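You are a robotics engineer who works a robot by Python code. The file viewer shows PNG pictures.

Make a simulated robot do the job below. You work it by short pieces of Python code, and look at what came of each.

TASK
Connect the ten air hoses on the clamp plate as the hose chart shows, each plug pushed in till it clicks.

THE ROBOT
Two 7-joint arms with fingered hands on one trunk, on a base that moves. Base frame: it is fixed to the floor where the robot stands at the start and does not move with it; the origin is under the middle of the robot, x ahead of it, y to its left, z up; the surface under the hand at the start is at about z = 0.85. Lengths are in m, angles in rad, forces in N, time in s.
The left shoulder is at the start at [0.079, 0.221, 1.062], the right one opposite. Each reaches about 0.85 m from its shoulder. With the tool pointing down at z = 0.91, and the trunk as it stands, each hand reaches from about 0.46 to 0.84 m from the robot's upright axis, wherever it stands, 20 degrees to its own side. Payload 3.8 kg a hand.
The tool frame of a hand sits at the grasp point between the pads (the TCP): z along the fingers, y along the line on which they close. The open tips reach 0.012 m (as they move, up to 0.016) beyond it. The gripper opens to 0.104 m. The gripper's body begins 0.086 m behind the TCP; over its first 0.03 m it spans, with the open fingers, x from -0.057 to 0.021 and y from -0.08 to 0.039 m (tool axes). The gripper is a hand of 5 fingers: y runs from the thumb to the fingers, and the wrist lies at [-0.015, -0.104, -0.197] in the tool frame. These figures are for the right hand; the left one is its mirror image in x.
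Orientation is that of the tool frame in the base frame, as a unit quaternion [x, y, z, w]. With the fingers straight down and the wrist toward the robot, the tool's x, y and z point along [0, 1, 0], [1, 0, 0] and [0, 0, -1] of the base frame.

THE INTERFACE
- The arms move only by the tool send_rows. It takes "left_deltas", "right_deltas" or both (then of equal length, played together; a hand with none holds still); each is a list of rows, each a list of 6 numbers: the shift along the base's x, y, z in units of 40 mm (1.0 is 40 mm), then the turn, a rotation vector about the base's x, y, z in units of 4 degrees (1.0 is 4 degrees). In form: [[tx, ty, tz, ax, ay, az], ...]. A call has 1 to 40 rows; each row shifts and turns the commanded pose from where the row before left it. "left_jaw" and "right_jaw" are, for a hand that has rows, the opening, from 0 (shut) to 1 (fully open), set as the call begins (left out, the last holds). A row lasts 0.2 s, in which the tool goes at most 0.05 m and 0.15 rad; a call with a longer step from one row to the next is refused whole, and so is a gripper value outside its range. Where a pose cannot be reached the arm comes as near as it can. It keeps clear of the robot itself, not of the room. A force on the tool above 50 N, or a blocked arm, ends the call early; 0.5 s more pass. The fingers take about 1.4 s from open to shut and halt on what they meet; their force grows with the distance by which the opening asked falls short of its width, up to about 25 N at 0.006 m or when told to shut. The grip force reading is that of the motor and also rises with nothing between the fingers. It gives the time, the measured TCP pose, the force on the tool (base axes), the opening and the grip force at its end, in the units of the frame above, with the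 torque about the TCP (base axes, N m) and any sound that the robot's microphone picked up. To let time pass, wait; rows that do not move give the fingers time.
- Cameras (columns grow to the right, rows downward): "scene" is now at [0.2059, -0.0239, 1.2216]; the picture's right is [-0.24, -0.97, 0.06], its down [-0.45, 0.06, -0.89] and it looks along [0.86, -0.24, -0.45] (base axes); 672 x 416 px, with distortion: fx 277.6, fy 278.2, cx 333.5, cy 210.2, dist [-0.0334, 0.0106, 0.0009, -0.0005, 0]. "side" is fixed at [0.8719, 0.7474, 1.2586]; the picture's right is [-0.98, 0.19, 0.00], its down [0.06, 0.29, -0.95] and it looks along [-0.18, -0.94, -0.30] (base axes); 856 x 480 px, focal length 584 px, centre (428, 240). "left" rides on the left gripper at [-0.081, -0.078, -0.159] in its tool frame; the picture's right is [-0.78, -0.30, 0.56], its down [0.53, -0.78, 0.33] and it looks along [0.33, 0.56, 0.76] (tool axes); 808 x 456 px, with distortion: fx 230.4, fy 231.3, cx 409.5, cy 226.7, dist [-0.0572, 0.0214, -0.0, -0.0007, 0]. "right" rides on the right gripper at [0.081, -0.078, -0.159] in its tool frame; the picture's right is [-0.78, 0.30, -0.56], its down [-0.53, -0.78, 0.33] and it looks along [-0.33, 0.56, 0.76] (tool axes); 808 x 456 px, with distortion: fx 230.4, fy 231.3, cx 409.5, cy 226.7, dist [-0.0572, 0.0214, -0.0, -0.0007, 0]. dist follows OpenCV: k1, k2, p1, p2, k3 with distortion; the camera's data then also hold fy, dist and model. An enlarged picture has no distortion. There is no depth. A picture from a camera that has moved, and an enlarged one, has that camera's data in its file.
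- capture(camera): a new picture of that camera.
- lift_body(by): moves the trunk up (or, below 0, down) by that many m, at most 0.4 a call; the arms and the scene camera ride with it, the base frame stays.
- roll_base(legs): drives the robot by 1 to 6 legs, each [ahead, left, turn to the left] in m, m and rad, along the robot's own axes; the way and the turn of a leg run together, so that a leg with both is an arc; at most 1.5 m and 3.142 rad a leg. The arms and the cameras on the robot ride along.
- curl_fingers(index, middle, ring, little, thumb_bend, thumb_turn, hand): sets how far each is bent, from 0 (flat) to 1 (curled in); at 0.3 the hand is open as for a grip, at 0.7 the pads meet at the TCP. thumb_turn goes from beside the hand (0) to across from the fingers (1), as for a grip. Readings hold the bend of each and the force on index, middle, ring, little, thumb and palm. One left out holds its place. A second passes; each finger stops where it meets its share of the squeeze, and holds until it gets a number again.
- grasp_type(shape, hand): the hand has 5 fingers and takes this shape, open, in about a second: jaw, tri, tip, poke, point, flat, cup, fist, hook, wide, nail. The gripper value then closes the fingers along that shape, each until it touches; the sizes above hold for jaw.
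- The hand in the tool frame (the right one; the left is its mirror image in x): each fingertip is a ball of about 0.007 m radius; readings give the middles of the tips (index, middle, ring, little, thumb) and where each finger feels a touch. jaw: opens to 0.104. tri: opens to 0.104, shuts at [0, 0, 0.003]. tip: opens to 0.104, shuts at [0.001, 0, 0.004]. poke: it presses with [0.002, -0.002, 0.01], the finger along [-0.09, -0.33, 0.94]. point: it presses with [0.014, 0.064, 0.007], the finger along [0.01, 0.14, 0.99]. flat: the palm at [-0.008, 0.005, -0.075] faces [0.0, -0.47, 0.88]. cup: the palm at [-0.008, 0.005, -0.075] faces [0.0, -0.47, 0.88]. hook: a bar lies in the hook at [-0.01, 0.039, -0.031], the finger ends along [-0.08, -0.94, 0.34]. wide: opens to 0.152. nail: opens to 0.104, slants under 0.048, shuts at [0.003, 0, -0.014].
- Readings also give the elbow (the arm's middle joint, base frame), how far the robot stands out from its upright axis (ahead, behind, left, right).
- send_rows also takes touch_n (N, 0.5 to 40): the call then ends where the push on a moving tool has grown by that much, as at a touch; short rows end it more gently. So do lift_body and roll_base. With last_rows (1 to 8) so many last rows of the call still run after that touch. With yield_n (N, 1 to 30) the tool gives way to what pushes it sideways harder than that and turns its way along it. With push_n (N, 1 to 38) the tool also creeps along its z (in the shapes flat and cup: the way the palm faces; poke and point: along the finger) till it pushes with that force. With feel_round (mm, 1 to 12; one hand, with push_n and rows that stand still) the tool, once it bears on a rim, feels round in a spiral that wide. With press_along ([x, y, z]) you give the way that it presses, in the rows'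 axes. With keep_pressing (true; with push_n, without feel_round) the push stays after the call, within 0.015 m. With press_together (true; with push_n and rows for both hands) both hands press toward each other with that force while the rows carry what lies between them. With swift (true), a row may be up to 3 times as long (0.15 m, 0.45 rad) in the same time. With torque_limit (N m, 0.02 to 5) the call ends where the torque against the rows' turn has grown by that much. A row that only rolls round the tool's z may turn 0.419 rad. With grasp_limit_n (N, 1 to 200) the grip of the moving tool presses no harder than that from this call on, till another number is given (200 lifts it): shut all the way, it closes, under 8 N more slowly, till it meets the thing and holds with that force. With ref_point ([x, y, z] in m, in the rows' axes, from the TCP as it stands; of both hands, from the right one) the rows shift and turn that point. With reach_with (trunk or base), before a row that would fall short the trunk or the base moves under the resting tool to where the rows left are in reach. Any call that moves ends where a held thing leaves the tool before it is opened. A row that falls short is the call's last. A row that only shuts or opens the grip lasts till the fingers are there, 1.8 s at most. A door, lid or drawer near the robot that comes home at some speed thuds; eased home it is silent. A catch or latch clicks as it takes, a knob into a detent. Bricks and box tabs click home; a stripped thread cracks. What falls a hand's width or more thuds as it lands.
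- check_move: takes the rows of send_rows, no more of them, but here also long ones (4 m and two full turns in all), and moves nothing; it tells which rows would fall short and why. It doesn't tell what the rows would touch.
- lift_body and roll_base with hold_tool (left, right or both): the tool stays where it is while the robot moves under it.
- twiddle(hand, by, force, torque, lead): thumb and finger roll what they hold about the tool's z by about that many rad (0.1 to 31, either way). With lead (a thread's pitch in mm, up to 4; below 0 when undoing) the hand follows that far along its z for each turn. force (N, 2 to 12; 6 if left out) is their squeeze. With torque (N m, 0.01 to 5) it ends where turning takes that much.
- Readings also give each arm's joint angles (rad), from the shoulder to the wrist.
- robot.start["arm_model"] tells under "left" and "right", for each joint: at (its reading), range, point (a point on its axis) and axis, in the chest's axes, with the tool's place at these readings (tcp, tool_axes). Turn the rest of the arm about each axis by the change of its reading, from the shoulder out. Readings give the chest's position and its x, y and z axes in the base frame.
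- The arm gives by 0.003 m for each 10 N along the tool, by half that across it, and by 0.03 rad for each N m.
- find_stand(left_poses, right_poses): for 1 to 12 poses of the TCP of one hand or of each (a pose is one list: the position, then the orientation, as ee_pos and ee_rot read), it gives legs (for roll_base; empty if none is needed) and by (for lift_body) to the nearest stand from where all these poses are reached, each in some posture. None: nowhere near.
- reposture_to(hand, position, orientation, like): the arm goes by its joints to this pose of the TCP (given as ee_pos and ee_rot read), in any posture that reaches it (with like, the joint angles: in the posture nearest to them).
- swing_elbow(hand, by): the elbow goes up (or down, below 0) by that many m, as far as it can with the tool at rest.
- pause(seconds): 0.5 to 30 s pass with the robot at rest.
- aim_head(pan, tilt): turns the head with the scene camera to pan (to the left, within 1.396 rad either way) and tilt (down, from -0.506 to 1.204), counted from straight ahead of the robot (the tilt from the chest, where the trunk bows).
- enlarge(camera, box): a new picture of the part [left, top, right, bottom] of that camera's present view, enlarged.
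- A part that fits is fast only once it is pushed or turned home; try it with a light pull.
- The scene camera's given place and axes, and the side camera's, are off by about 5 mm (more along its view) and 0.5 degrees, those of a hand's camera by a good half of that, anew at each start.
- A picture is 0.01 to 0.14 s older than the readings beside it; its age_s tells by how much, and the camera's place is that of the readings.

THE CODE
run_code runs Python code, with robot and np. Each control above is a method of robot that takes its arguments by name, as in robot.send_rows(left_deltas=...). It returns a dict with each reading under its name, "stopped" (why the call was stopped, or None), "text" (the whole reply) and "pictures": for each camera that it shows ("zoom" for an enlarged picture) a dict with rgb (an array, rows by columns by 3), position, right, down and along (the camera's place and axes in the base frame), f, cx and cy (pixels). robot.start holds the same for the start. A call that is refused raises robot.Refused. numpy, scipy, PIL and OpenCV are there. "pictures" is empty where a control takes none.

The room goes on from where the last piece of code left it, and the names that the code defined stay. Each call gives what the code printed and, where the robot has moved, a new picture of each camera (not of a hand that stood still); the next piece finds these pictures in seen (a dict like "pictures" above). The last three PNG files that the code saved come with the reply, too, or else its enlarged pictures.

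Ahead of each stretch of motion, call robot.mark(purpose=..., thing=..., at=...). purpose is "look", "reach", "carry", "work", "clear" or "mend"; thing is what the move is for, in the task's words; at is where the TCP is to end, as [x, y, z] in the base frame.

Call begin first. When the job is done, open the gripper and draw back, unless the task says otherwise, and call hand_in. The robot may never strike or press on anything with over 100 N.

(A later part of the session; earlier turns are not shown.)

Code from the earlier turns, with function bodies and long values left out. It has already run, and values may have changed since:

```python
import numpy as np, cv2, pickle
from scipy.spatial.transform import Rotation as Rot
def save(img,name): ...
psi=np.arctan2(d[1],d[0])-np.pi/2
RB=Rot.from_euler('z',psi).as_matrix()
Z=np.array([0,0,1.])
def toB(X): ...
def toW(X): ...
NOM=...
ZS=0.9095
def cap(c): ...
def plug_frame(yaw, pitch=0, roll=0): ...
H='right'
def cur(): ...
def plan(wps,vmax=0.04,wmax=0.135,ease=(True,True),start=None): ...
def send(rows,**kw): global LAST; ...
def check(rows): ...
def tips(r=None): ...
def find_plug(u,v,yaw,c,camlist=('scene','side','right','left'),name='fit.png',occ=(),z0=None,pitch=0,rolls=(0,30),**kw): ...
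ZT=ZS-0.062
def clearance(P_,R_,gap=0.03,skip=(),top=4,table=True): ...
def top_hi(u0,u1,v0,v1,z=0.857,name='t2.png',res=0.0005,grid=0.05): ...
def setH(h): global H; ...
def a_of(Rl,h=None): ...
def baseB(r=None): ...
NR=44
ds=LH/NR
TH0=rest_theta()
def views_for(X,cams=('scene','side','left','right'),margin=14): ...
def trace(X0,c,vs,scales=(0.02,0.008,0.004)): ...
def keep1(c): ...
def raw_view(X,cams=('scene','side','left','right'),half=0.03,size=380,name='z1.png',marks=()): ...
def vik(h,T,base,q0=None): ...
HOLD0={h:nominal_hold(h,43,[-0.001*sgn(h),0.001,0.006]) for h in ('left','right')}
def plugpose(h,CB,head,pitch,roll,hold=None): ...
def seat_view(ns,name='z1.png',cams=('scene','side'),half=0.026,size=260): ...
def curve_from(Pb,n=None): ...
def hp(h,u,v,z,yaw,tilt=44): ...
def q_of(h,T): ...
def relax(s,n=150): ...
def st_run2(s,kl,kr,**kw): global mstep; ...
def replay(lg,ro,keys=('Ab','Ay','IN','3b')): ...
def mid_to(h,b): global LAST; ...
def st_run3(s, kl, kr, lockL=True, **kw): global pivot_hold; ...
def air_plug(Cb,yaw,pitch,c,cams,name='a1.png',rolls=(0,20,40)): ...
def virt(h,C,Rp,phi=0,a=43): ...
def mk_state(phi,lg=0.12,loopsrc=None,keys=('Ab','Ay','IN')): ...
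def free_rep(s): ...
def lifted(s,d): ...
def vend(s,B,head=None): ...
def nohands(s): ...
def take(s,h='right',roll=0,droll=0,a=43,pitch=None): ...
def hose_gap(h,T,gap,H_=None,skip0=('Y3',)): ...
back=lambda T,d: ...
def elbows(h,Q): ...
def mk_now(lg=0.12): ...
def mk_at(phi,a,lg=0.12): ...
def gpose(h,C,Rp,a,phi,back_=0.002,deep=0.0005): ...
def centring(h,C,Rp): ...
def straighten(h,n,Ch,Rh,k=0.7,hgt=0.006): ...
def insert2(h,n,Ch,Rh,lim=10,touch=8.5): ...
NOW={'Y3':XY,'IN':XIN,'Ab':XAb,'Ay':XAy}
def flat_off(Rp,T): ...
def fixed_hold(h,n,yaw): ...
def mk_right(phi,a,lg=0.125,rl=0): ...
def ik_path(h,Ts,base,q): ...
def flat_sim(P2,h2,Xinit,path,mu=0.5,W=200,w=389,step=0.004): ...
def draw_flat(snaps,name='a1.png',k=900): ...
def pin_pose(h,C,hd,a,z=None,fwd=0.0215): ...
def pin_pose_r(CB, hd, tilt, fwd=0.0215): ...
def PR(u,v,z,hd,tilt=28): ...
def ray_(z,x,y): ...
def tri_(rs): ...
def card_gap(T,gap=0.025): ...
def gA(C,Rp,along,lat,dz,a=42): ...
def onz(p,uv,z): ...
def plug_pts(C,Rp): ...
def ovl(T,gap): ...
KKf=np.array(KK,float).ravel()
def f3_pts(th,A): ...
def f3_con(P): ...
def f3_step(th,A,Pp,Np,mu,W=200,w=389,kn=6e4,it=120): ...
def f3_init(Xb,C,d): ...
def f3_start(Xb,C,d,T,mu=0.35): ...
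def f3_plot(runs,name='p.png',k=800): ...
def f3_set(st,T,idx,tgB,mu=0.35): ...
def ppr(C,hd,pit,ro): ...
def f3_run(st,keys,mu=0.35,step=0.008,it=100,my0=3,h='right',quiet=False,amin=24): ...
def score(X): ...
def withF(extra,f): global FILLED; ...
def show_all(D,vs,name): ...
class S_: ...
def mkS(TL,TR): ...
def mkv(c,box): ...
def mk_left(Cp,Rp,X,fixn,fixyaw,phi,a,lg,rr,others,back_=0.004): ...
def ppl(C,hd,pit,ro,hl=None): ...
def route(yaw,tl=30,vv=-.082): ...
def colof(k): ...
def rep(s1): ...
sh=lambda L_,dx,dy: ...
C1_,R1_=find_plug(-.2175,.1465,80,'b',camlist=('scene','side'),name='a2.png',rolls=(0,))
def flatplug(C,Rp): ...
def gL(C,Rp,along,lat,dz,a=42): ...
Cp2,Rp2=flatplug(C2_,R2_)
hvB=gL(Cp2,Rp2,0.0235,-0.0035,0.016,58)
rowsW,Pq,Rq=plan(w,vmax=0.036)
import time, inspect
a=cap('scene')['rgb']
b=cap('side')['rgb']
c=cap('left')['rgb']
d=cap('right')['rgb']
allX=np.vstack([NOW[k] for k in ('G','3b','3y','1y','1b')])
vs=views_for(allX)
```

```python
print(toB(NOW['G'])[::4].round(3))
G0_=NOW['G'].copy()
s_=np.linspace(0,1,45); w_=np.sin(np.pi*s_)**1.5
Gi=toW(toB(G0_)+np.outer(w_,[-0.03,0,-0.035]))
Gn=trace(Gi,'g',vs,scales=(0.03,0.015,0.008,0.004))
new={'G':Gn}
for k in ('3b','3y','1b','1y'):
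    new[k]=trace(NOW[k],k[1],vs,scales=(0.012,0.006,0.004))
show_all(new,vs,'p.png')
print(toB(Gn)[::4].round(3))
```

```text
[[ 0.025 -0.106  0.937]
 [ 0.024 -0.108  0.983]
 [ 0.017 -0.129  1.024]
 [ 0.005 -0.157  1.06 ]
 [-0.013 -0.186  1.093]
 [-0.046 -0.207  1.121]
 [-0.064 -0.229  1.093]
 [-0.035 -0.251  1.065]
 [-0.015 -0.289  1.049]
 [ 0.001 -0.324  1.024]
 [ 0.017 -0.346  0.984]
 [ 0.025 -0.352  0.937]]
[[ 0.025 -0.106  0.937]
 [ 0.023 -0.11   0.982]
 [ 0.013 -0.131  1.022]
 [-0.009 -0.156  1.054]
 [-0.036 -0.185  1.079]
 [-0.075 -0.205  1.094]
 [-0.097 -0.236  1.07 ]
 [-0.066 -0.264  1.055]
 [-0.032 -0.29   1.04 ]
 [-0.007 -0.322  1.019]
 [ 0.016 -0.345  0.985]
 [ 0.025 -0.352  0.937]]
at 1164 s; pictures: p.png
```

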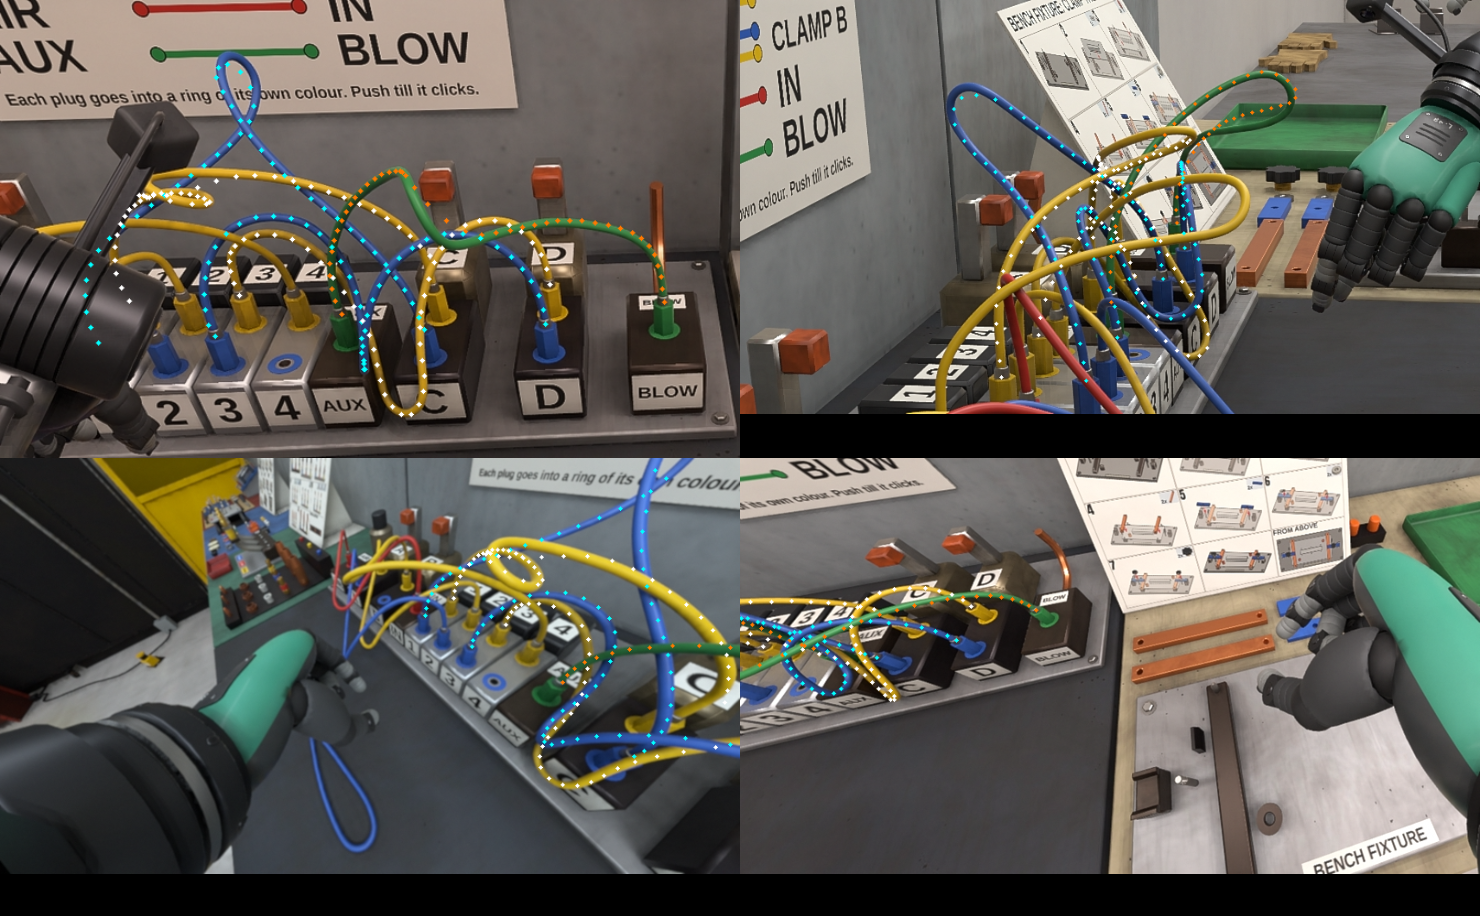

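```python
NOW.update(new)
Ca,Ra=find_plug(-.241,.150,96,'b',camlist=('side',),name='fit.png')
raw_view(toW([-.23,.15,.857]),cams=('side','scene','left'),half=0.06,size=480,marks=[Cp2,C1_,Cp2+Rp2[:,2]*0.028,C1_+R1_[:,2]*0.028])
setH('left')
rows=rowsW[8:]
c=check(rows)
P_,R_=cur()
for r_ in rows:
    P_=P_+np.array(r_[:3])*0.04; R_=Rot.from_rotvec(np.radians(4)*np.array(r_[3:])).as_matrix()@R_
print((P_-hvB[0]).round(4), np.degrees(Rot.from_matrix(R_@hvB[1].T).magnitude()))
```

```text
plug [-0.241   0.1358  0.8492] yaw 96.1 pitch -1.6 roll 0.2 [54] [-0.  0.] 0.24
13 rows: every row is in reach
left fingertips at the last pose, as now bent (base frame): [[0.67, 0.014, 0.876], [0.645, -0.003, 0.924], [0.644, 0.009, 0.939], [0.644, 0.014, 0.951], [0.635, 0.02, 0.877]]
[0.0001 0.0013 0.0018] 0.3201130487524963
at 1164 s; pictures: scene, side, fit.png, z1.png
```

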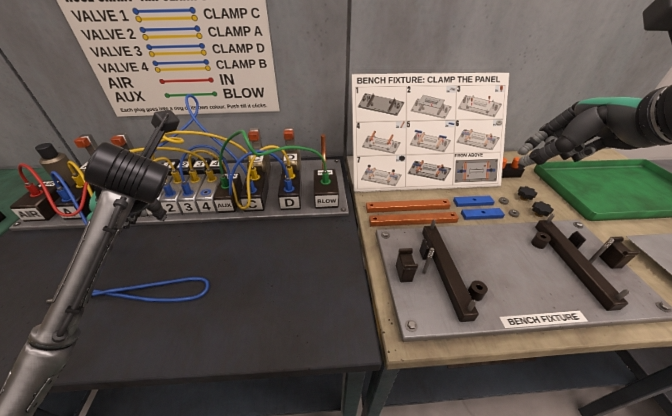

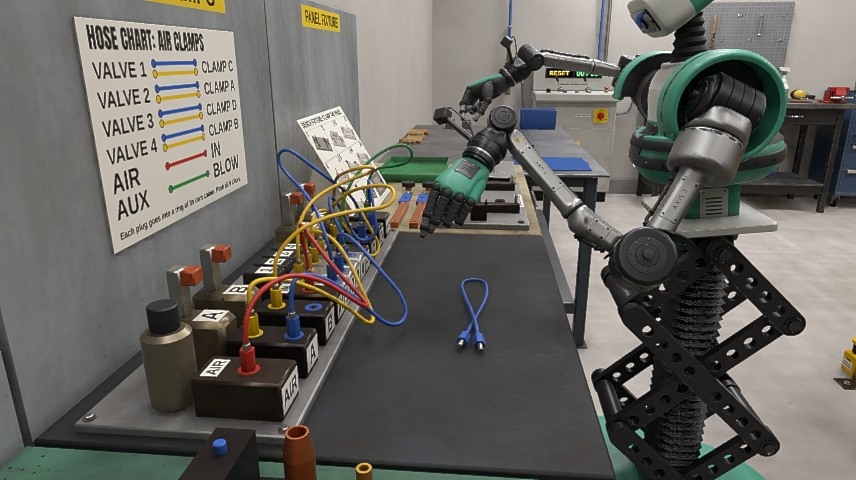

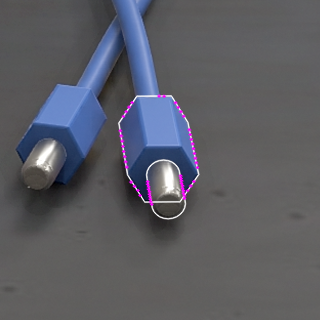

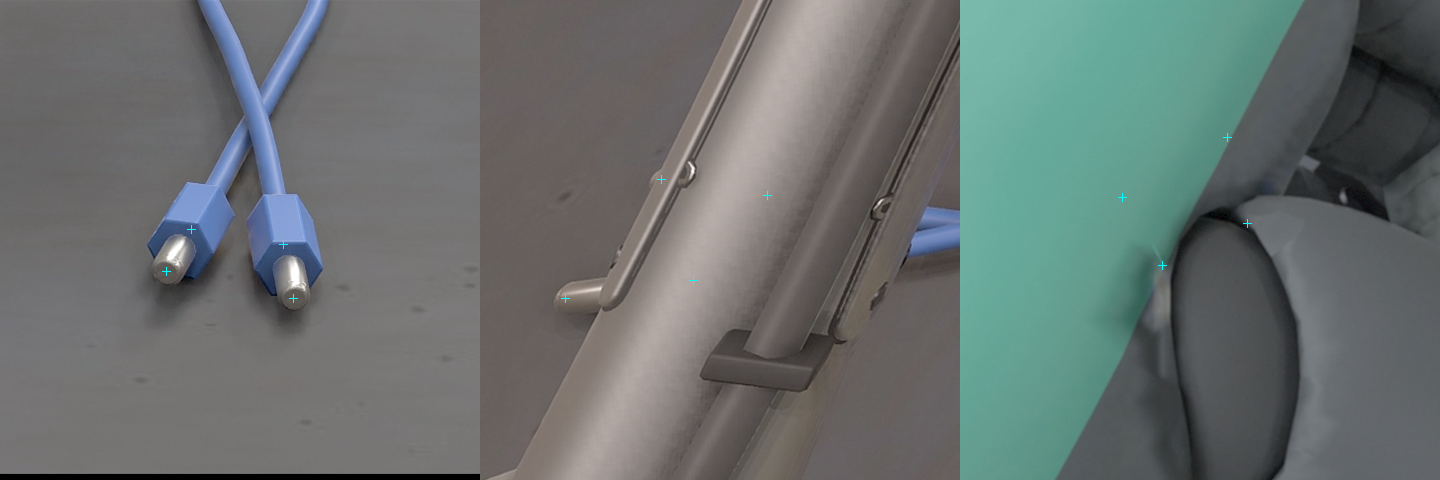

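```python
r=send(rowsW[8:]+[[0]*6])
errH=cur()[0]-hvB[0]; print((errH@RB).round(4)); print(toB(tips()).round(4))
keep1('left')
raw_view(toW([-.23,.165,.862]),cams=('side','scene','left'),half=0.05,size=480,marks=[Cp2+Rp2[:,2]*0.028,C1_+R1_[:,2]*0.028]+[t for t in tips()]+[t*[1,1,0]+Z*(ZT+0.0075) for t in tips()])
```

```text
t 1167.0 stop: None | tcpB [-0.2459  0.1733  0.8775] F [-0.4  0.1 -0.2] gap 0.0219 ff [0.0, 0.1, 0.1, 0.0, 0.0, 0.1] q [-0.26  1.06  0.26  2.08  0.35 -1.26  0.32] []
[0.0007 0.0021 0.0007]
[[-0.2284  0.178   0.8738]
 [-0.264   0.1727  0.8745]]
at 1167 s; pictures: scene, left, side, z1.png
```

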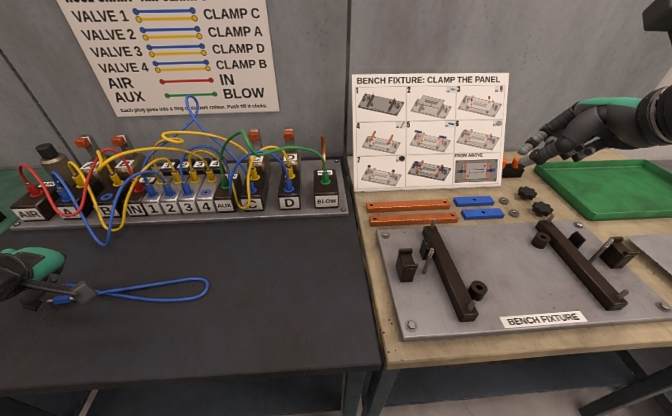

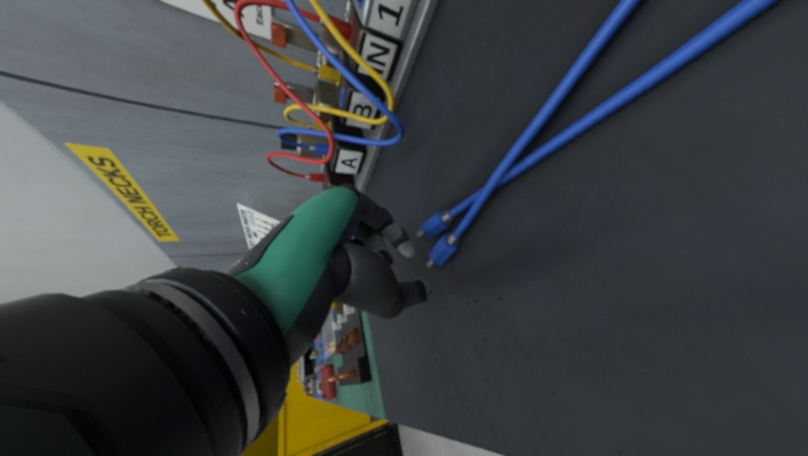

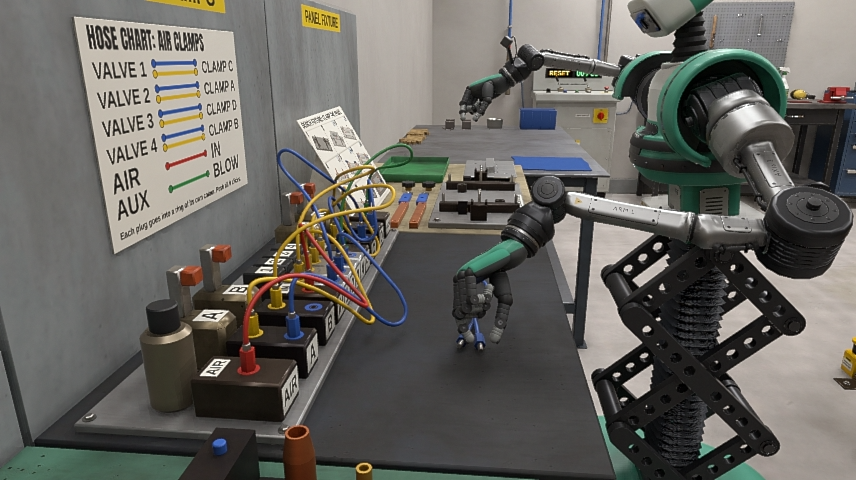

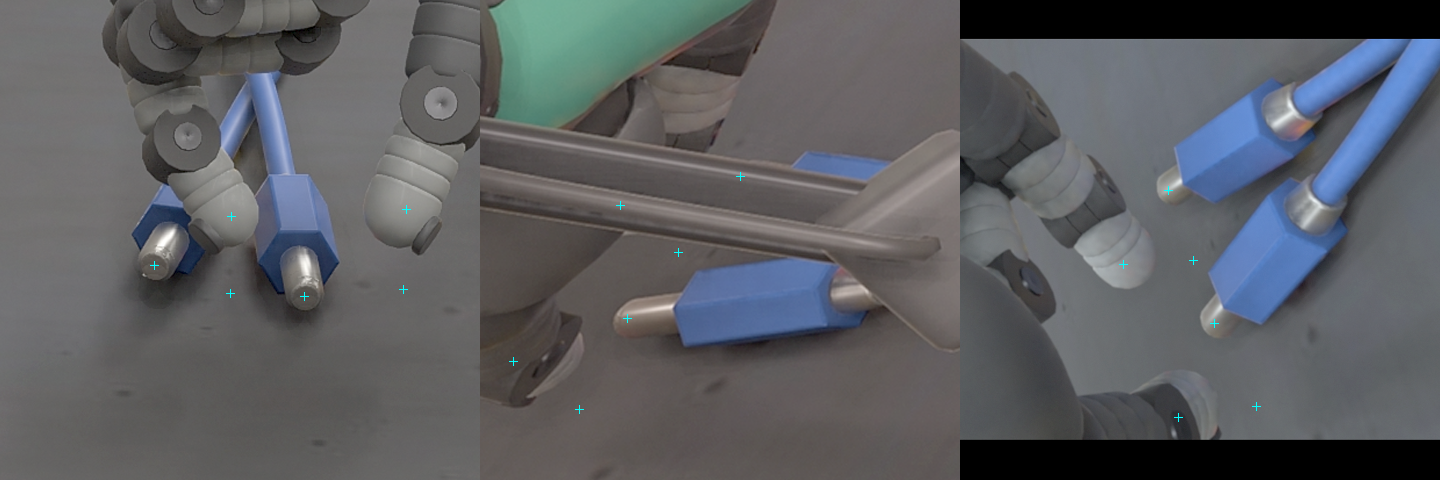

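```python
robot.mark(purpose='work',thing='part the two plugs of the blue hose',at=[float(x) for x in cur()[0]+RB@[-0.022,-0.006,-0.0155]])
P_,R_=cur()
rows,Pq,Rq=plan([(P_+RB@[-0.001,-0.0045,-0.0155],R_),(P_+RB@[-0.022,-0.007,-0.0158],R_)],vmax=0.005)
r=send(rows+[[0]*6],touch_n=5)
print(toB(tips()).round(4))
keep1('left')
raw_view(toW([-.235,.15,.857]),cams=('side','scene','left'),half=0.06,size=480,marks=[Cp2+Rp2[:,2]*0.028,C1_+R1_[:,2]*0.028])
```

```text
t 1169.4 stop: None | tcpB [-0.2693  0.1635  0.8626] F [ 0.2 -0.1  0.2] gap 0.0219 ff [0.0, 0.0, 0.0, 0.1, 0.1, 0.0] q [-0.38  1.    0.32  2.14  0.3  -1.25  0.34] []
[[-0.2518  0.1682  0.8589]
 [-0.2874  0.1629  0.8597]]
at 1169 s; pictures: scene, left, side, z1.png
```

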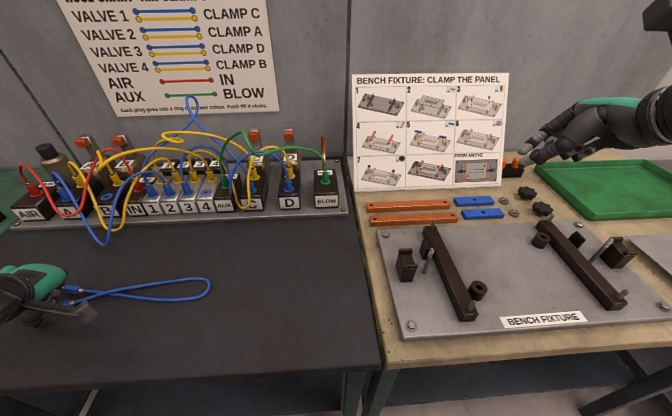

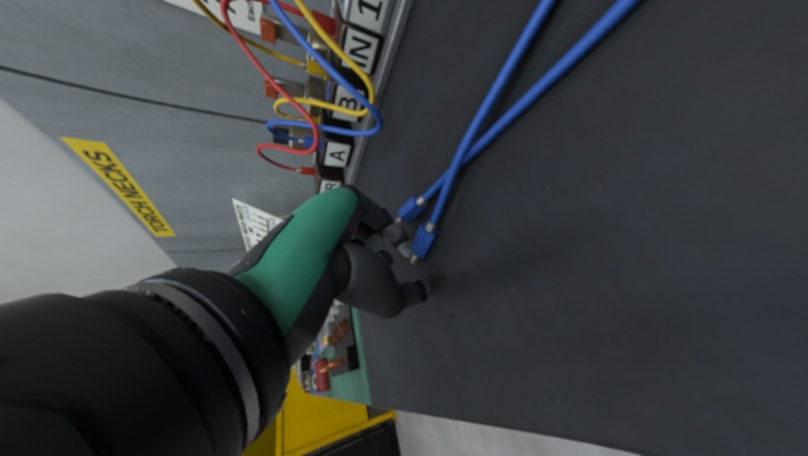

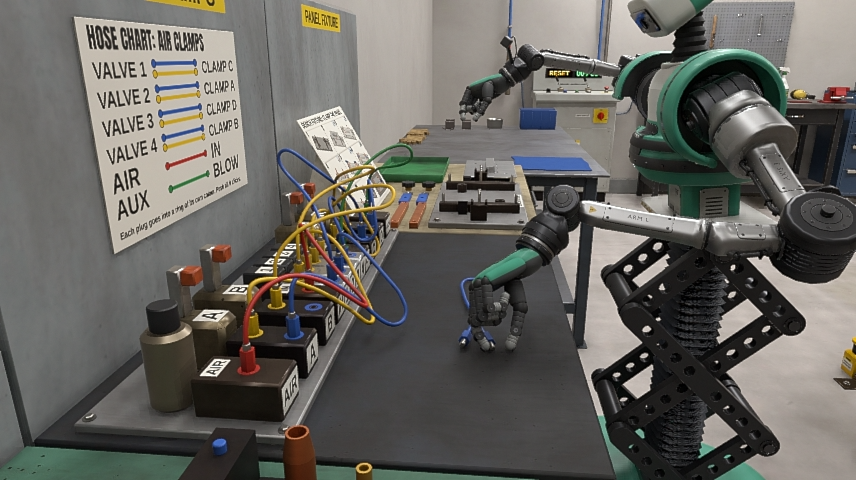

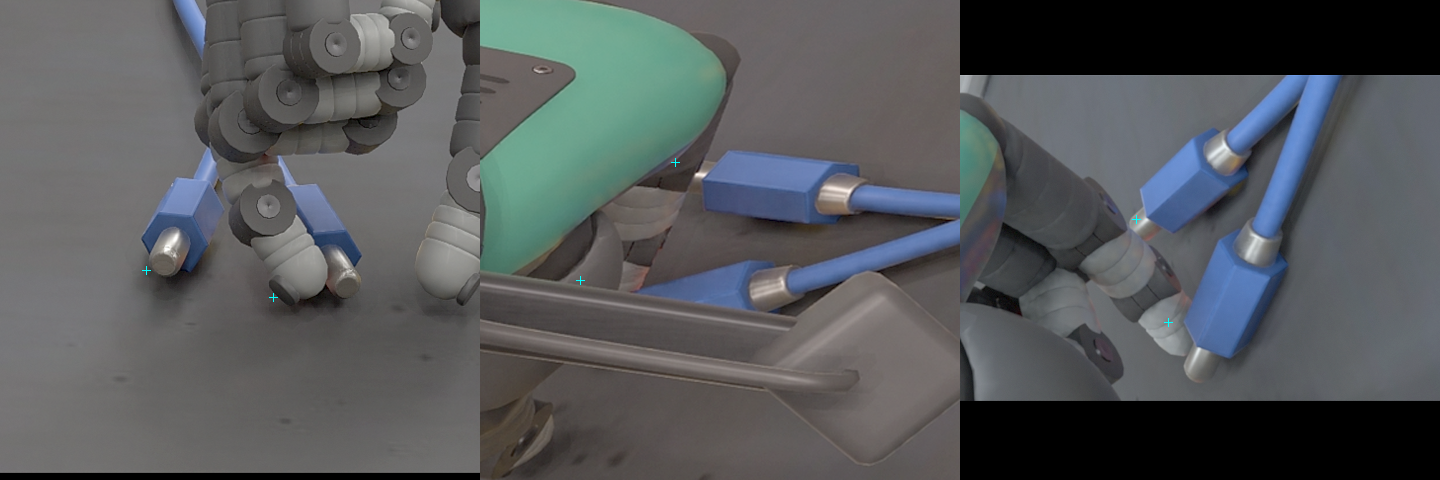

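```python
Cq2,Rq2=air_plug([-0.252,0.144,0.857],108,0,'b',('side','scene','left'),name='a1.png')
Cq1,Rq1=air_plug([-0.222,0.142,0.857],83,0,'b',('side','scene','left'),name='a2.png')
print(np.linalg.norm(Cq2-Cq1))
```

```text
[-0.2535  0.1443  0.8562] yaw 106.9 pitch 0.0 roll -1.8 [35, 60, 62] [-0.1 -0.2  0.1  0.1 -0.   0.1] 0.48
   [-0.2534  0.145   0.8555] yaw 108.4 pitch 1.1 roll 22.6 [29, 56, 64] [-0.1 -0.1  0.1  0.4 -0.4 -0.1] 0.61
   [-0.2535  0.1442  0.8561] yaw 106.9 pitch -0.0 roll 58.5 [35, 62, 61] [-0.1 -0.2  0.1  0.1 -0.1  0.1] 0.48
   [-0.2205  0.1441  0.8574] yaw 82.1 pitch 6.6 roll 0.9 [51, 112, 63] [ 0.  -0.4  0.2 -0.  -0.1  0.4] 0.52
   [-0.2207  0.144   0.8575] yaw 82.4 pitch 6.9 roll 4.4 [52, 112, 63] [-0.2 -0.4  0.2  0.  -0.   0.4] 0.68
   [-0.2205  0.1441  0.8574] yaw 82.2 pitch 6.7 roll 60.9 [51, 112, 63] [ 0.  -0.4  0.2 -0.  -0.1  0.4] 0.52
0.032968500002403575
at 1169 s; pictures: a1.png, a2.png
```

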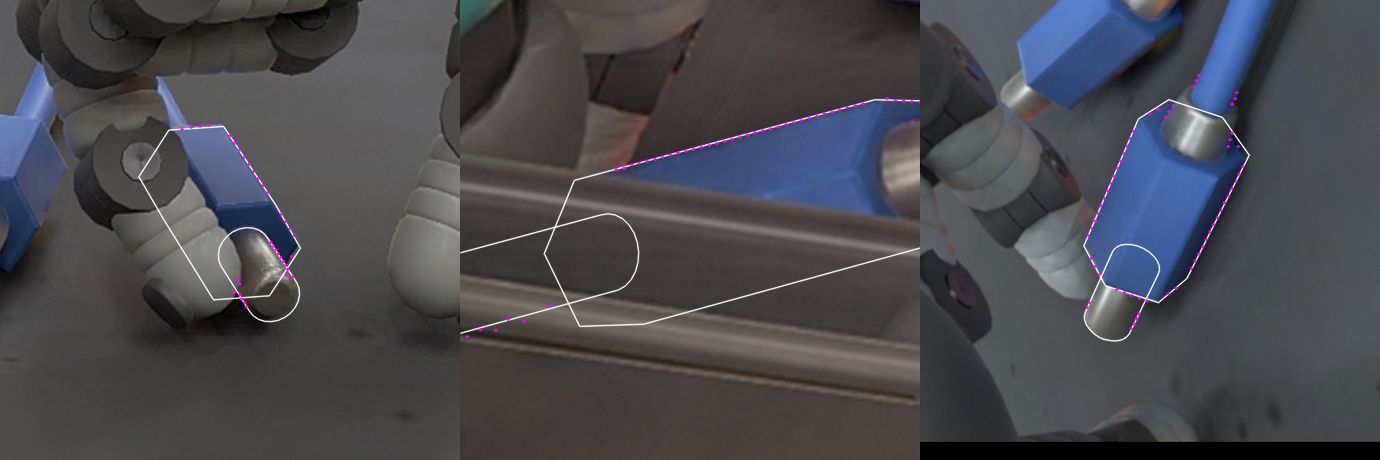

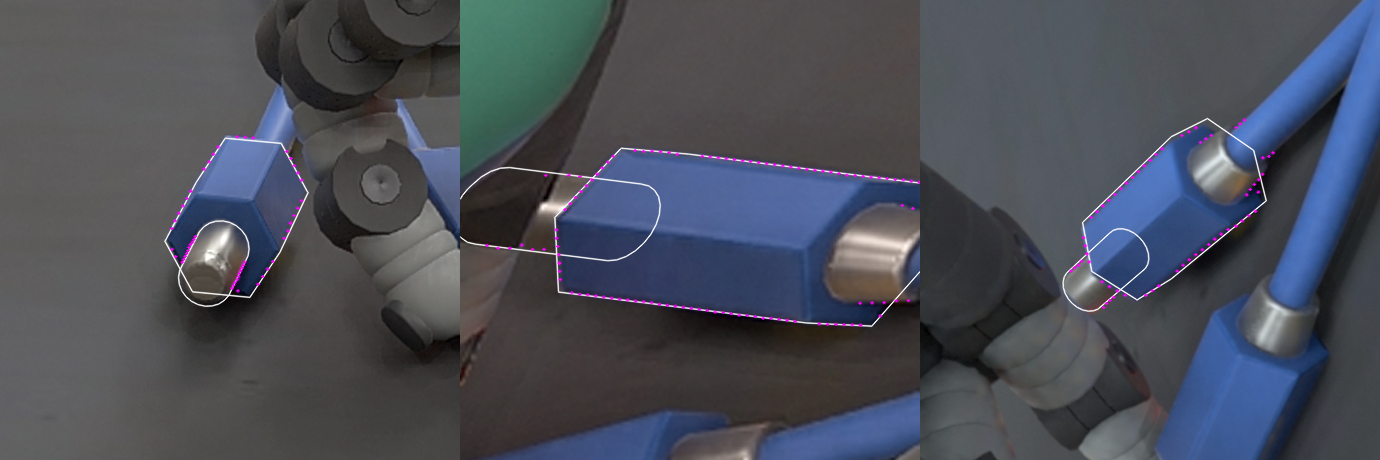

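```python
P_,R_=cur(); ti=tips()[0]; til=R_.T@(ti-P_)
Rn=gL(Cq2,plug_frame(psi+np.radians(110),0,0),0,0,0,48)[1]
tn=ti+RB@[0.014*np.cos(np.radians(200)),0.014*np.sin(np.radians(200)),-0.0003]
rows,Pq,Rq=plan([(tn-Rn@til,Rn)],vmax=0.005,wmax=0.06)
check(rows)
r=send(rows+[[0]*6],touch_n=5)
print(toB(tips()).round(4))
keep1('left')
Cq2,Rq2=air_plug([-0.264,0.141,0.857],114,0,'b',('side','scene','left'),name='a1.png',rolls=(0,30))
Cq1,Rq1=air_plug([-0.222,0.143,0.857],84,5,'b',('side','scene','left'),name='a2.png',rolls=(0,30))
print(np.linalg.norm(Cq2-Cq1))
```

```text
7 rows: every row is in reach
left fingertips at the last pose, as now bent (base frame): [[0.634, 0.012, 0.86], [0.614, -0.018, 0.904], [0.61, -0.01, 0.92], [0.609, -0.007, 0.933], [0.598, 0.009, 0.86]]
t 1171.3 stop: None | tcpB [-0.2797  0.1544  0.8625] F [ 0.7 -0.1 -0.2] gap 0.0219 ff [0.2, 0.0, 0.0, 0.1, 0.1, 0.0] q [-0.09  1.01 -0.05  2.12  0.03 -1.6   0.54] []
[[-0.264   0.1636  0.8595]
 [-0.2972  0.1499  0.8597]]
   [-0.2628  0.1411  0.8566] yaw 113.5 pitch 0.1 roll -0.5 [33, 3, 61] [ 0.2 -0.3 -0.  -0.   0.2 -0.2] 0.44
   [-0.2632  0.1406  0.8567] yaw 112.7 pitch -0.7 roll 12.4 [34, 3, 59] [ 0.2 -0.1  0.   0.1 -0.1 -0.3] 0.6
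   [-0.2202  0.1446  0.858 ] yaw 81.3 pitch 7.3 roll 1.1 [51, 2, 51] [ 0.2 -0.   0.  -0.3  0.2  0.1] 0.48
   [-0.2202  0.1446  0.858 ] yaw 81.3 pitch 7.3 roll 1.2 [51, 2, 51] [ 0.2 -0.1  0.  -0.3  0.2  0.1] 0.49
0.04280437968882859
at 1171 s; pictures: scene, left, side, a1.png, a2.png
```

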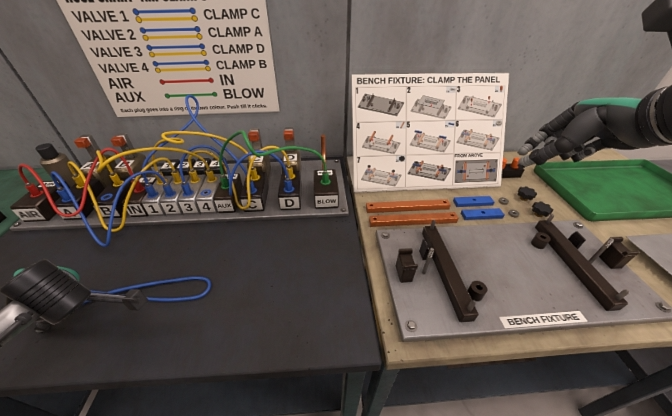

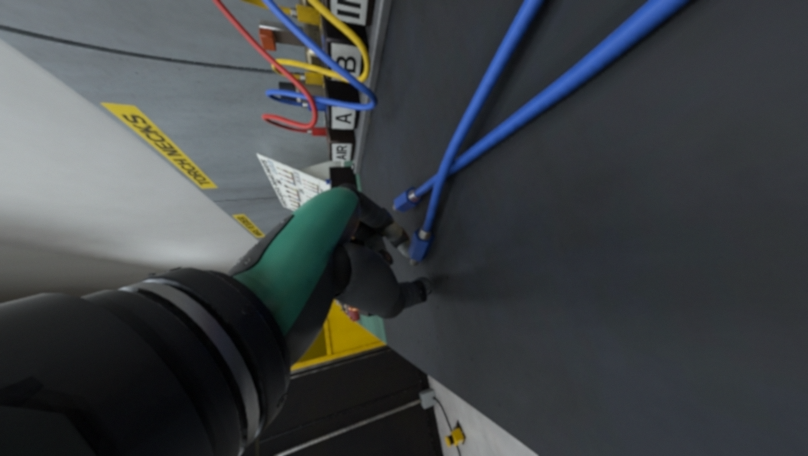

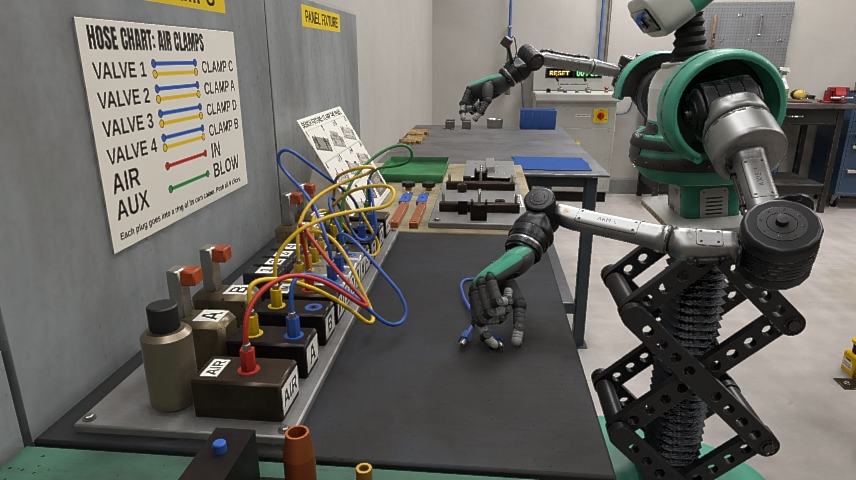

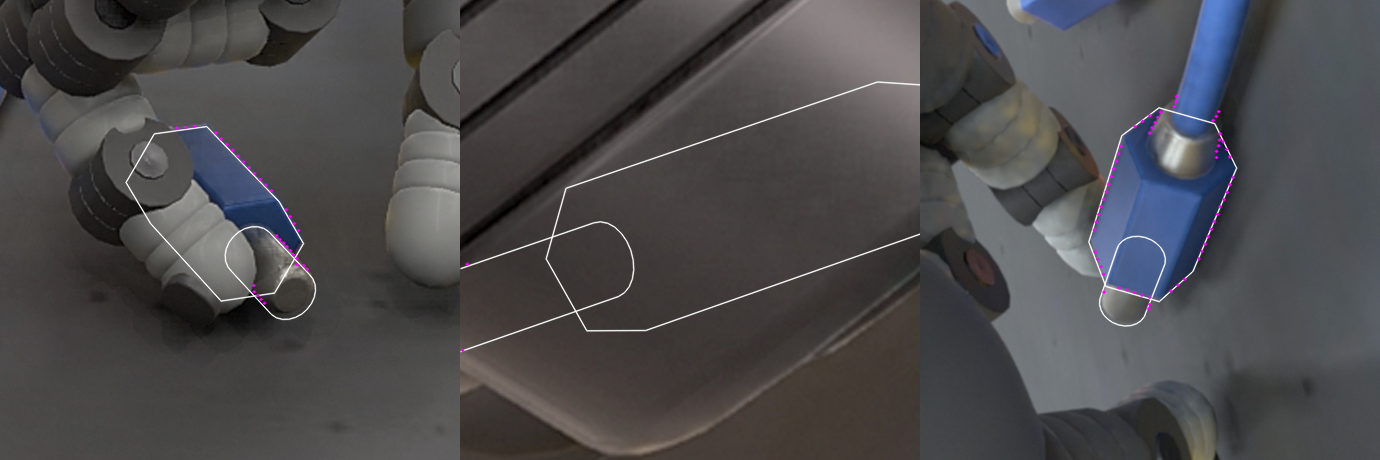

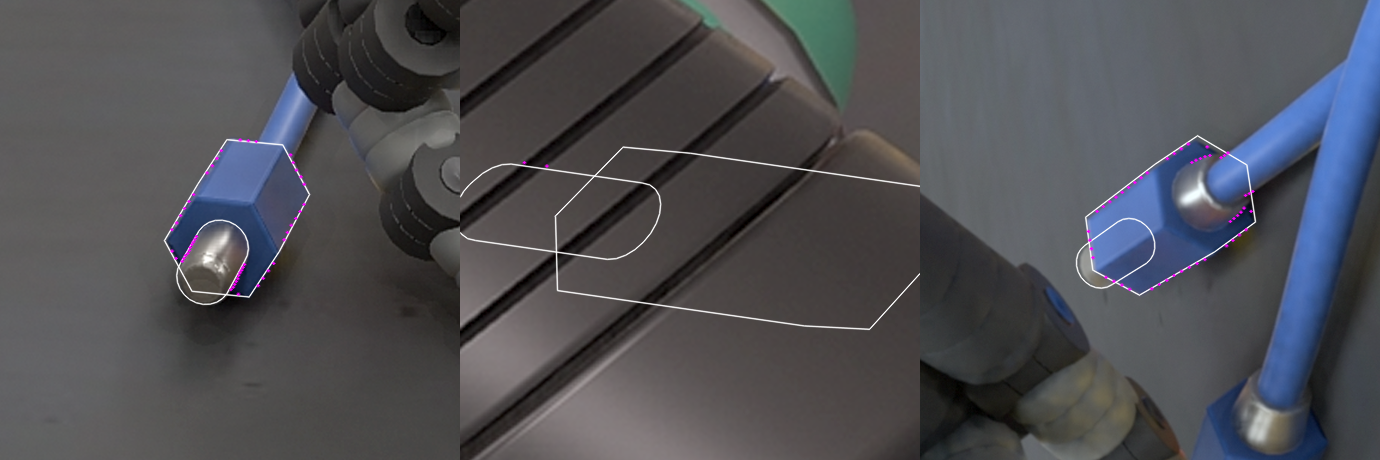

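```python
Cq2,Rq2=flatplug(Cq2,Rq2)
g=gL(Cq2,Rq2,-0.002,0,0,40)
robot.mark(purpose='reach',thing='plug of the blue hose for valve 4',at=[float(x) for x in g[0]])
w1=gL(Cq2,Rq2,0.020,0.001,0.004,44)
rows,Pq,Rq=plan([w1],vmax=0.005,wmax=0.05)
r=send(rows+[[0]*6],touch_n=5)
print(toB(tips()).round(4), ((cur()[0]-w1[0])@RB).round(4))
keep1('left')
Cq2,Rq2=air_plug([-0.260,0.142,0.857],111,0,'b',('side','left'),name='a1.png',rolls=(0,30))
centring('left',Cq2,Rq2)
```

```text
t 1172.7 stop: None | tcpB [-0.2701  0.1587  0.8651] F [-1.   0.4 -0.2] gap 0.0219 ff [0.1, 0.0, 0.1, 0.0, 0.1, 0.0] q [ 0.08  0.97 -0.19  2.03 -0.05 -1.7   0.5 ] []
[[-0.2552  0.1692  0.8622]
 [-0.2874  0.1533  0.8626]] [-0.0012  0.001   0.0009]
   [-0.263   0.1413  0.8567] yaw 112.0 pitch -0.1 roll 0.8 [46, 52] [-0.1 -0.3  0.3  0.1] 0.54
   [-0.263   0.1414  0.8567] yaw 111.9 pitch -0.1 roll 61.1 [46, 52] [-0.1 -0.3  0.3  0.1] 0.53
  plug centre from the tips (mm): outward 5.7 along pin -21.6 across -0.3
at 1173 s; pictures: scene, left, side, a1.png
```

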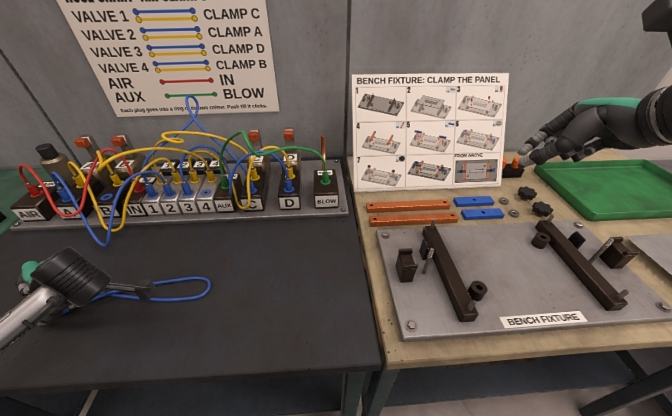

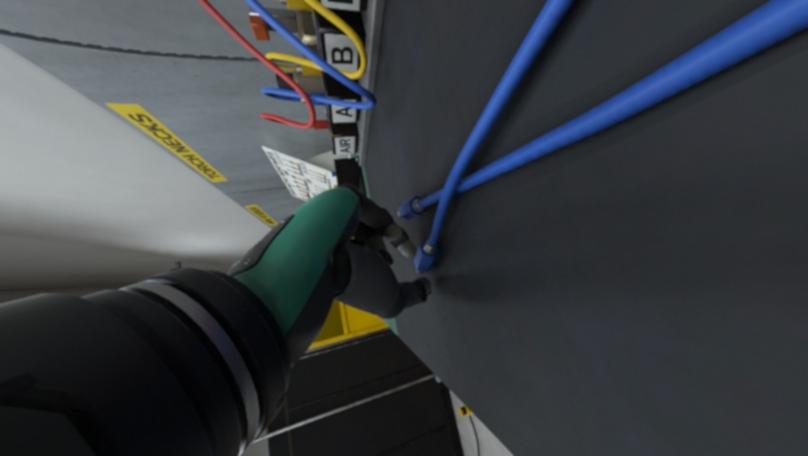

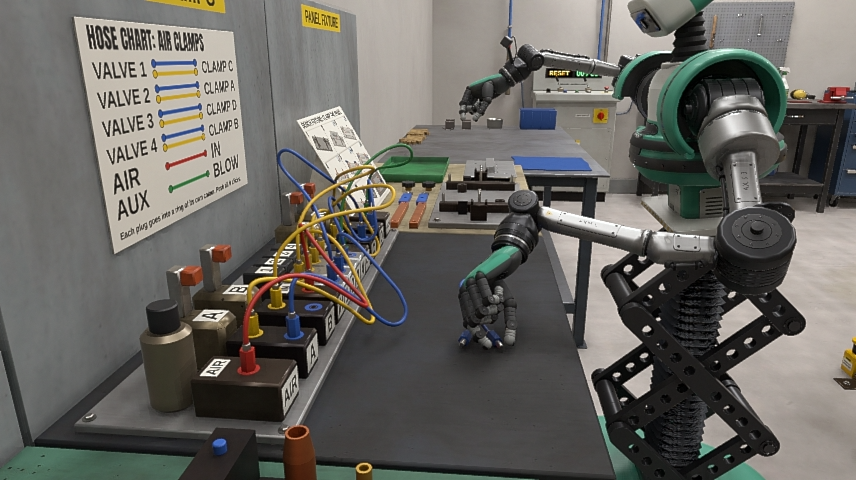

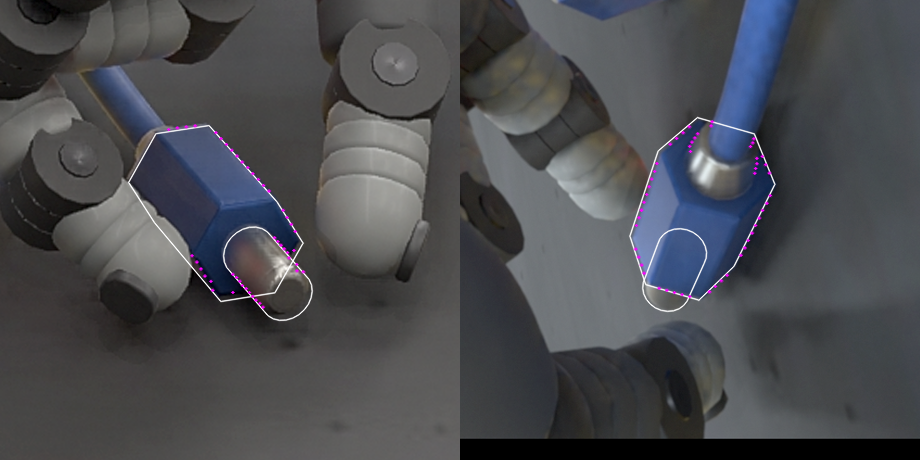

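```python
print(TH0[:3], TH0.shape, np.abs(TH0).max(), KKf[:6], NR, ds)
top_hi(-0.34,-0.14,-0.16,0.2,z=ZT+0.003)
```

```text
[[0. 0. 0.]
 [0. 0. 0.]
 [0. 0. 0.]] (45, 3) 0.5197628458498017 [167.3004 167.3004 133.8403  83.6502  83.6502  66.9202] 44 0.011954545454545456
at 1173 s; pictures: t2.png
```

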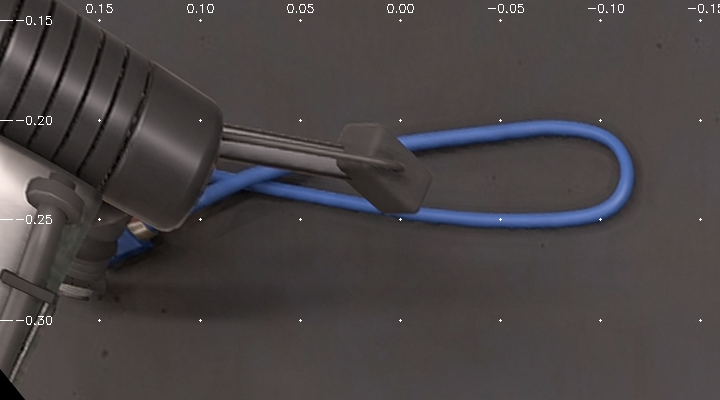

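```python
setH('left')
for n in ('4b',):
    for yaw in (-90,-100,-112,-124,-136,-150,-170):
        for tilt in (24,34,43):
            T=hp('left',NOM[n][0],NOM[n][1],ZS+0.015,yaw,tilt)
            q,err,mg,el=vik('left',T,tuple(baseB())) if False else (None,None,None,None)
            print(n,yaw,tilt,clearance(T[0],T[1],0.015,top=2),clearance(T[0],T[1],0.022,top=1),{k:v for k,v in hose_gap('left',T,0.015).items() if v[0]<8})
```

```text
4b -90 24 [(0.0002, 'plug3b', 'idx1'), (0.007, 'valves', 'idxT')] [(-0.0018, 'plug3b', 'idx1')] {'3b': (4, 'Lidx'), '1y': (6, 'LpalmI'), 'G': (-1, 'Lwrist')}
4b -90 34 [(0.0001, 'plug3b', 'idx1'), (0.0071, 'valves', 'idxT')] [(-0.0019, 'plug3b', 'idx1')] {'3b': (7, 'Lidx')}
4b -90 43 [(0.0012, 'plug3b', 'idx1'), (0.0071, 'valves', 'idxT')] [(-0.0006, 'plug3b', 'idx1')] {}
4b -100 24 [(0.0021, 'plug3b', 'idx1'), (0.007, 'valves', 'idxT')] [(0.0002, 'plug3b', 'idx1')] {'1y': (7, 'LpalmI'), 'G': (-21, 'Lwrist')}
4b -100 34 [(0.0038, 'plug3b', 'idx1'), (0.0071, 'valves', 'idxT')] [(0.0022, 'plug3b', 'idx1')] {'G': (-13, 'Lwrist')}
4b -100 43 [(0.0055, 'plug3b', 'idx1'), (0.0071, 'valves', 'idxT')] [(0.0033, 'plug3b', 'idx1')] {'G': (4, 'Lwrist')}
4b -112 24 [(0.0064, 'plug3b', 'idx1'), (0.007, 'valves', 'idxT')] [(0.0049, 'plug3b', 'idx1')] {'G': (-33, 'Lwrist')}
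4b -112 34 [(0.0071, 'valves', 'idxT'), (0.0085, 'plug3b', 'idx1')] [(0.0068, 'plug3b', 'idx1')] {'G': (-35, 'Lwrist')}
4b -112 43 [(0.0071, 'valves', 'idxT'), (0.01, 'plug3b', 'idx1')] [(0.0071, 'valves', 'idxT')] {'G': (-25, 'Lwrist')}
4b -124 24 [(0.0043, 'plugAUX', 'th1'), (0.007, 'valves', 'idxT')] [(0.0017, 'plugAUX', 'th1')] {'3b': (6, 'Lwrist'), '3y': (3, 'Lth'), 'G': (-38, 'Lwrist')}
4b -124 34 [(0.005, 'plugAUX', 'th1'), (0.0071, 'valves', 'idxT')] [(0.0025, 'plugAUX', 'th1')] {'3b': (-3, 'Lwrist'), '3y': (7, 'Lth'), 'G': (-25, 'Lwrist')}
4b -124 43 [(0.0061, 'plugAUX', 'th1'), (0.0071, 'valves', 'idxT')] [(0.0038, 'plugAUX', 'th1')] {'3b': (-1, 'Lwrist'), 'G': (-18, 'Lwrist')}
4b -136 24 [(0.0036, 'plugAUX', 'th1'), (0.007, 'valves', 'idxT')] [(0.0013, 'plugAUX', 'th1')] {'3b': (5, 'Lwrist'), '3y': (-4, 'Lth'), 'G': (-36, 'Lwrist')}
4b -136 34 [(0.0025, 'plugAUX', 'th1'), (0.0071, 'valves', 'idxT')] [(-0.0001, 'plugAUX', 'th1')] {'3b': (-16, 'Lwrist'), '3y': (-1, 'Lth'), 'G': (-16, 'Lwrist')}
4b -136 43 [(0.0022, 'plugAUX', 'th1'), (0.0071, 'valves', 'idxT')] [(-0.0005, 'plugAUX', 'th1')] {'3b': (-23, 'Lwrist'), '3y': (2, 'Lth'), 'G': (-3, 'Lwrist')}
4b -150 24 [(0.0057, 'plugAUX', 'th1'), (0.007, 'valves', 'idxT')] [(0.0048, 'plugAUX', 'th1')] {'3b': (0, 'Lth'), '3y': (-11, 'Lth'), '1y': (1, 'Lwrist'), 'G': (-19, 'Lwrist'), '1b': (-2, 'LpalmI')}
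4b -150 34 [(0.0012, 'plugAUX', 'th1'), (0.0071, 'valves', 'idxT')] [(0.0002, 'plugAUX', 'th1')] {'3b': (-21, 'LpalmL'), '3y': (-10, 'Lth'), 'G': (-12, 'LpalmI'), '1b': (1, 'LpalmI')}
4b -150 43 [(-0.0021, 'plugAUX', 'th1'), (0.0071, 'valves', 'idxT')] [(-0.0036, 'plugAUX', 'th1')] {'3b': (-26, 'Lwrist'), '3y': (-9, 'Lth'), 'G': (0, 'Lth'), '1b': (2, 'LpalmI')}
4b -170 24 [(0.007, 'valves', 'idxT'), (0.0112, 'plugAUX', 'th1')] [(0.007, 'valves', 'idxT')] {'3b': (-10, 'Lth'), '3y': (-18, 'Lth'), '1y': (-18, 'LpalmI'), 'G': (-19, 'LpalmL'), '1b': (-18, 'LpalmI')}
4b -170 34 [(0.0057, 'plugAUX', 'th1'), (0.0071, 'valves', 'idxT')] [(0.0053, 'plugAUX', 'th1')] {'3b': (-18, 'LpalmL'), '3y': (-16, 'Lth'), '1y': (-9, 'LpalmI'), 'G': (-26, 'LpalmI'), '1b': (-16, 'LpalmI')}
4b -170 43 [(0.0006, 'plugAUX', 'th1'), (0.0071, 'valves', 'idxT')] [(0.0003, 'plugAUX', 'th1')] {'3b': (-14, 'Lth'), '3y': (-14, 'LpalmL'), '1y': (-5, 'Lwrist'), 'G': (-16, 'Lth'), '1b': (-17, 'LpalmI')}
at 1173 s; pictures: none, as the robot has not moved
```

```python
Cq2,Rq2=flatplug(Cq2,Rq2)
pts=[toB(Cq2-Rq2[:,2]*0.013)[:2],(-.246,.100),(-.2295,.06),(-.212,0),(-.205,-.06),(-.207,-.095),(-.228,-.1135),(-.247,-.098),(-.25,-.06),(-.247,0),(-.236,.06),(-.228,.10),toB(Cq1-Rq1[:,2]*0.013)[:2]]
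XB=toB(curve_from([[p[0],p[1],ZT+0.003] for p in pts],45))[:,:2]
gB=gL(Cq2,Rq2,-0.002,0,0,40)
t0=time.time()
stB=f3_start(XB,Cq2,Rq2[:,2],gB)
print(toB(stB['P'])[::4].round(3), time.time()-t0)
hlB=(gB[1].T@(Cq2-gB[0]),gB[1].T@Rq2)
print(hlB, a_of(hlB[1],'left'), HOLD0['left'], a_of(HOLD0['left'][1],'left'))
Tend=hp('left',0,-0.063,ZS+0.04,-110,30)
print(Tend[1].T@RB)
for hd,ro in ((200,0),(110,90),(110,-90)):
    T=plugpose('left',[0,-.063,ZS+.038],hd,90,ro,hlB); e=T[1][:,1]@RB; print(hd,ro,np.degrees(np.arctan2(e[1],e[0])))
```

```text
length 0.522
[[-0.258  0.129  0.856]
 [-0.24   0.085  0.855]
 [-0.225  0.04   0.853]
 [-0.213 -0.007  0.852]
 [-0.207 -0.054  0.852]
 [-0.206 -0.101  0.852]
 [-0.246 -0.104  0.852]
 [-0.25  -0.057  0.852]
 [-0.247 -0.009  0.852]
 [-0.241  0.038  0.852]
 [-0.232  0.085  0.852]
 [-0.223  0.132  0.854]] 0.5688991546630859
(array([0.    , 0.    , 0.0058]), array([[ 0.    ,  0.766 ,  0.6428],
       [-1.    ,  0.    , -0.    ],
       [-0.    , -0.6428,  0.766 ]])) 39.99999999999999 (array([0.001, 0.001, 0.006]), array([[ 0.7314,  0.    ,  0.682 ],
       [ 0.    ,  1.    ,  0.    ],
       [-0.682 ,  0.    ,  0.7314]])) 43.0
[[-0.8138 -0.2962 -0.5   ]
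 [-0.342   0.9397  0.    ]
 [ 0.4698  0.171  -0.866 ]]
200 0 110.0
110 90 110.0
110 -90 -70.0
at 1173 s; pictures: none, as the robot has not moved
```

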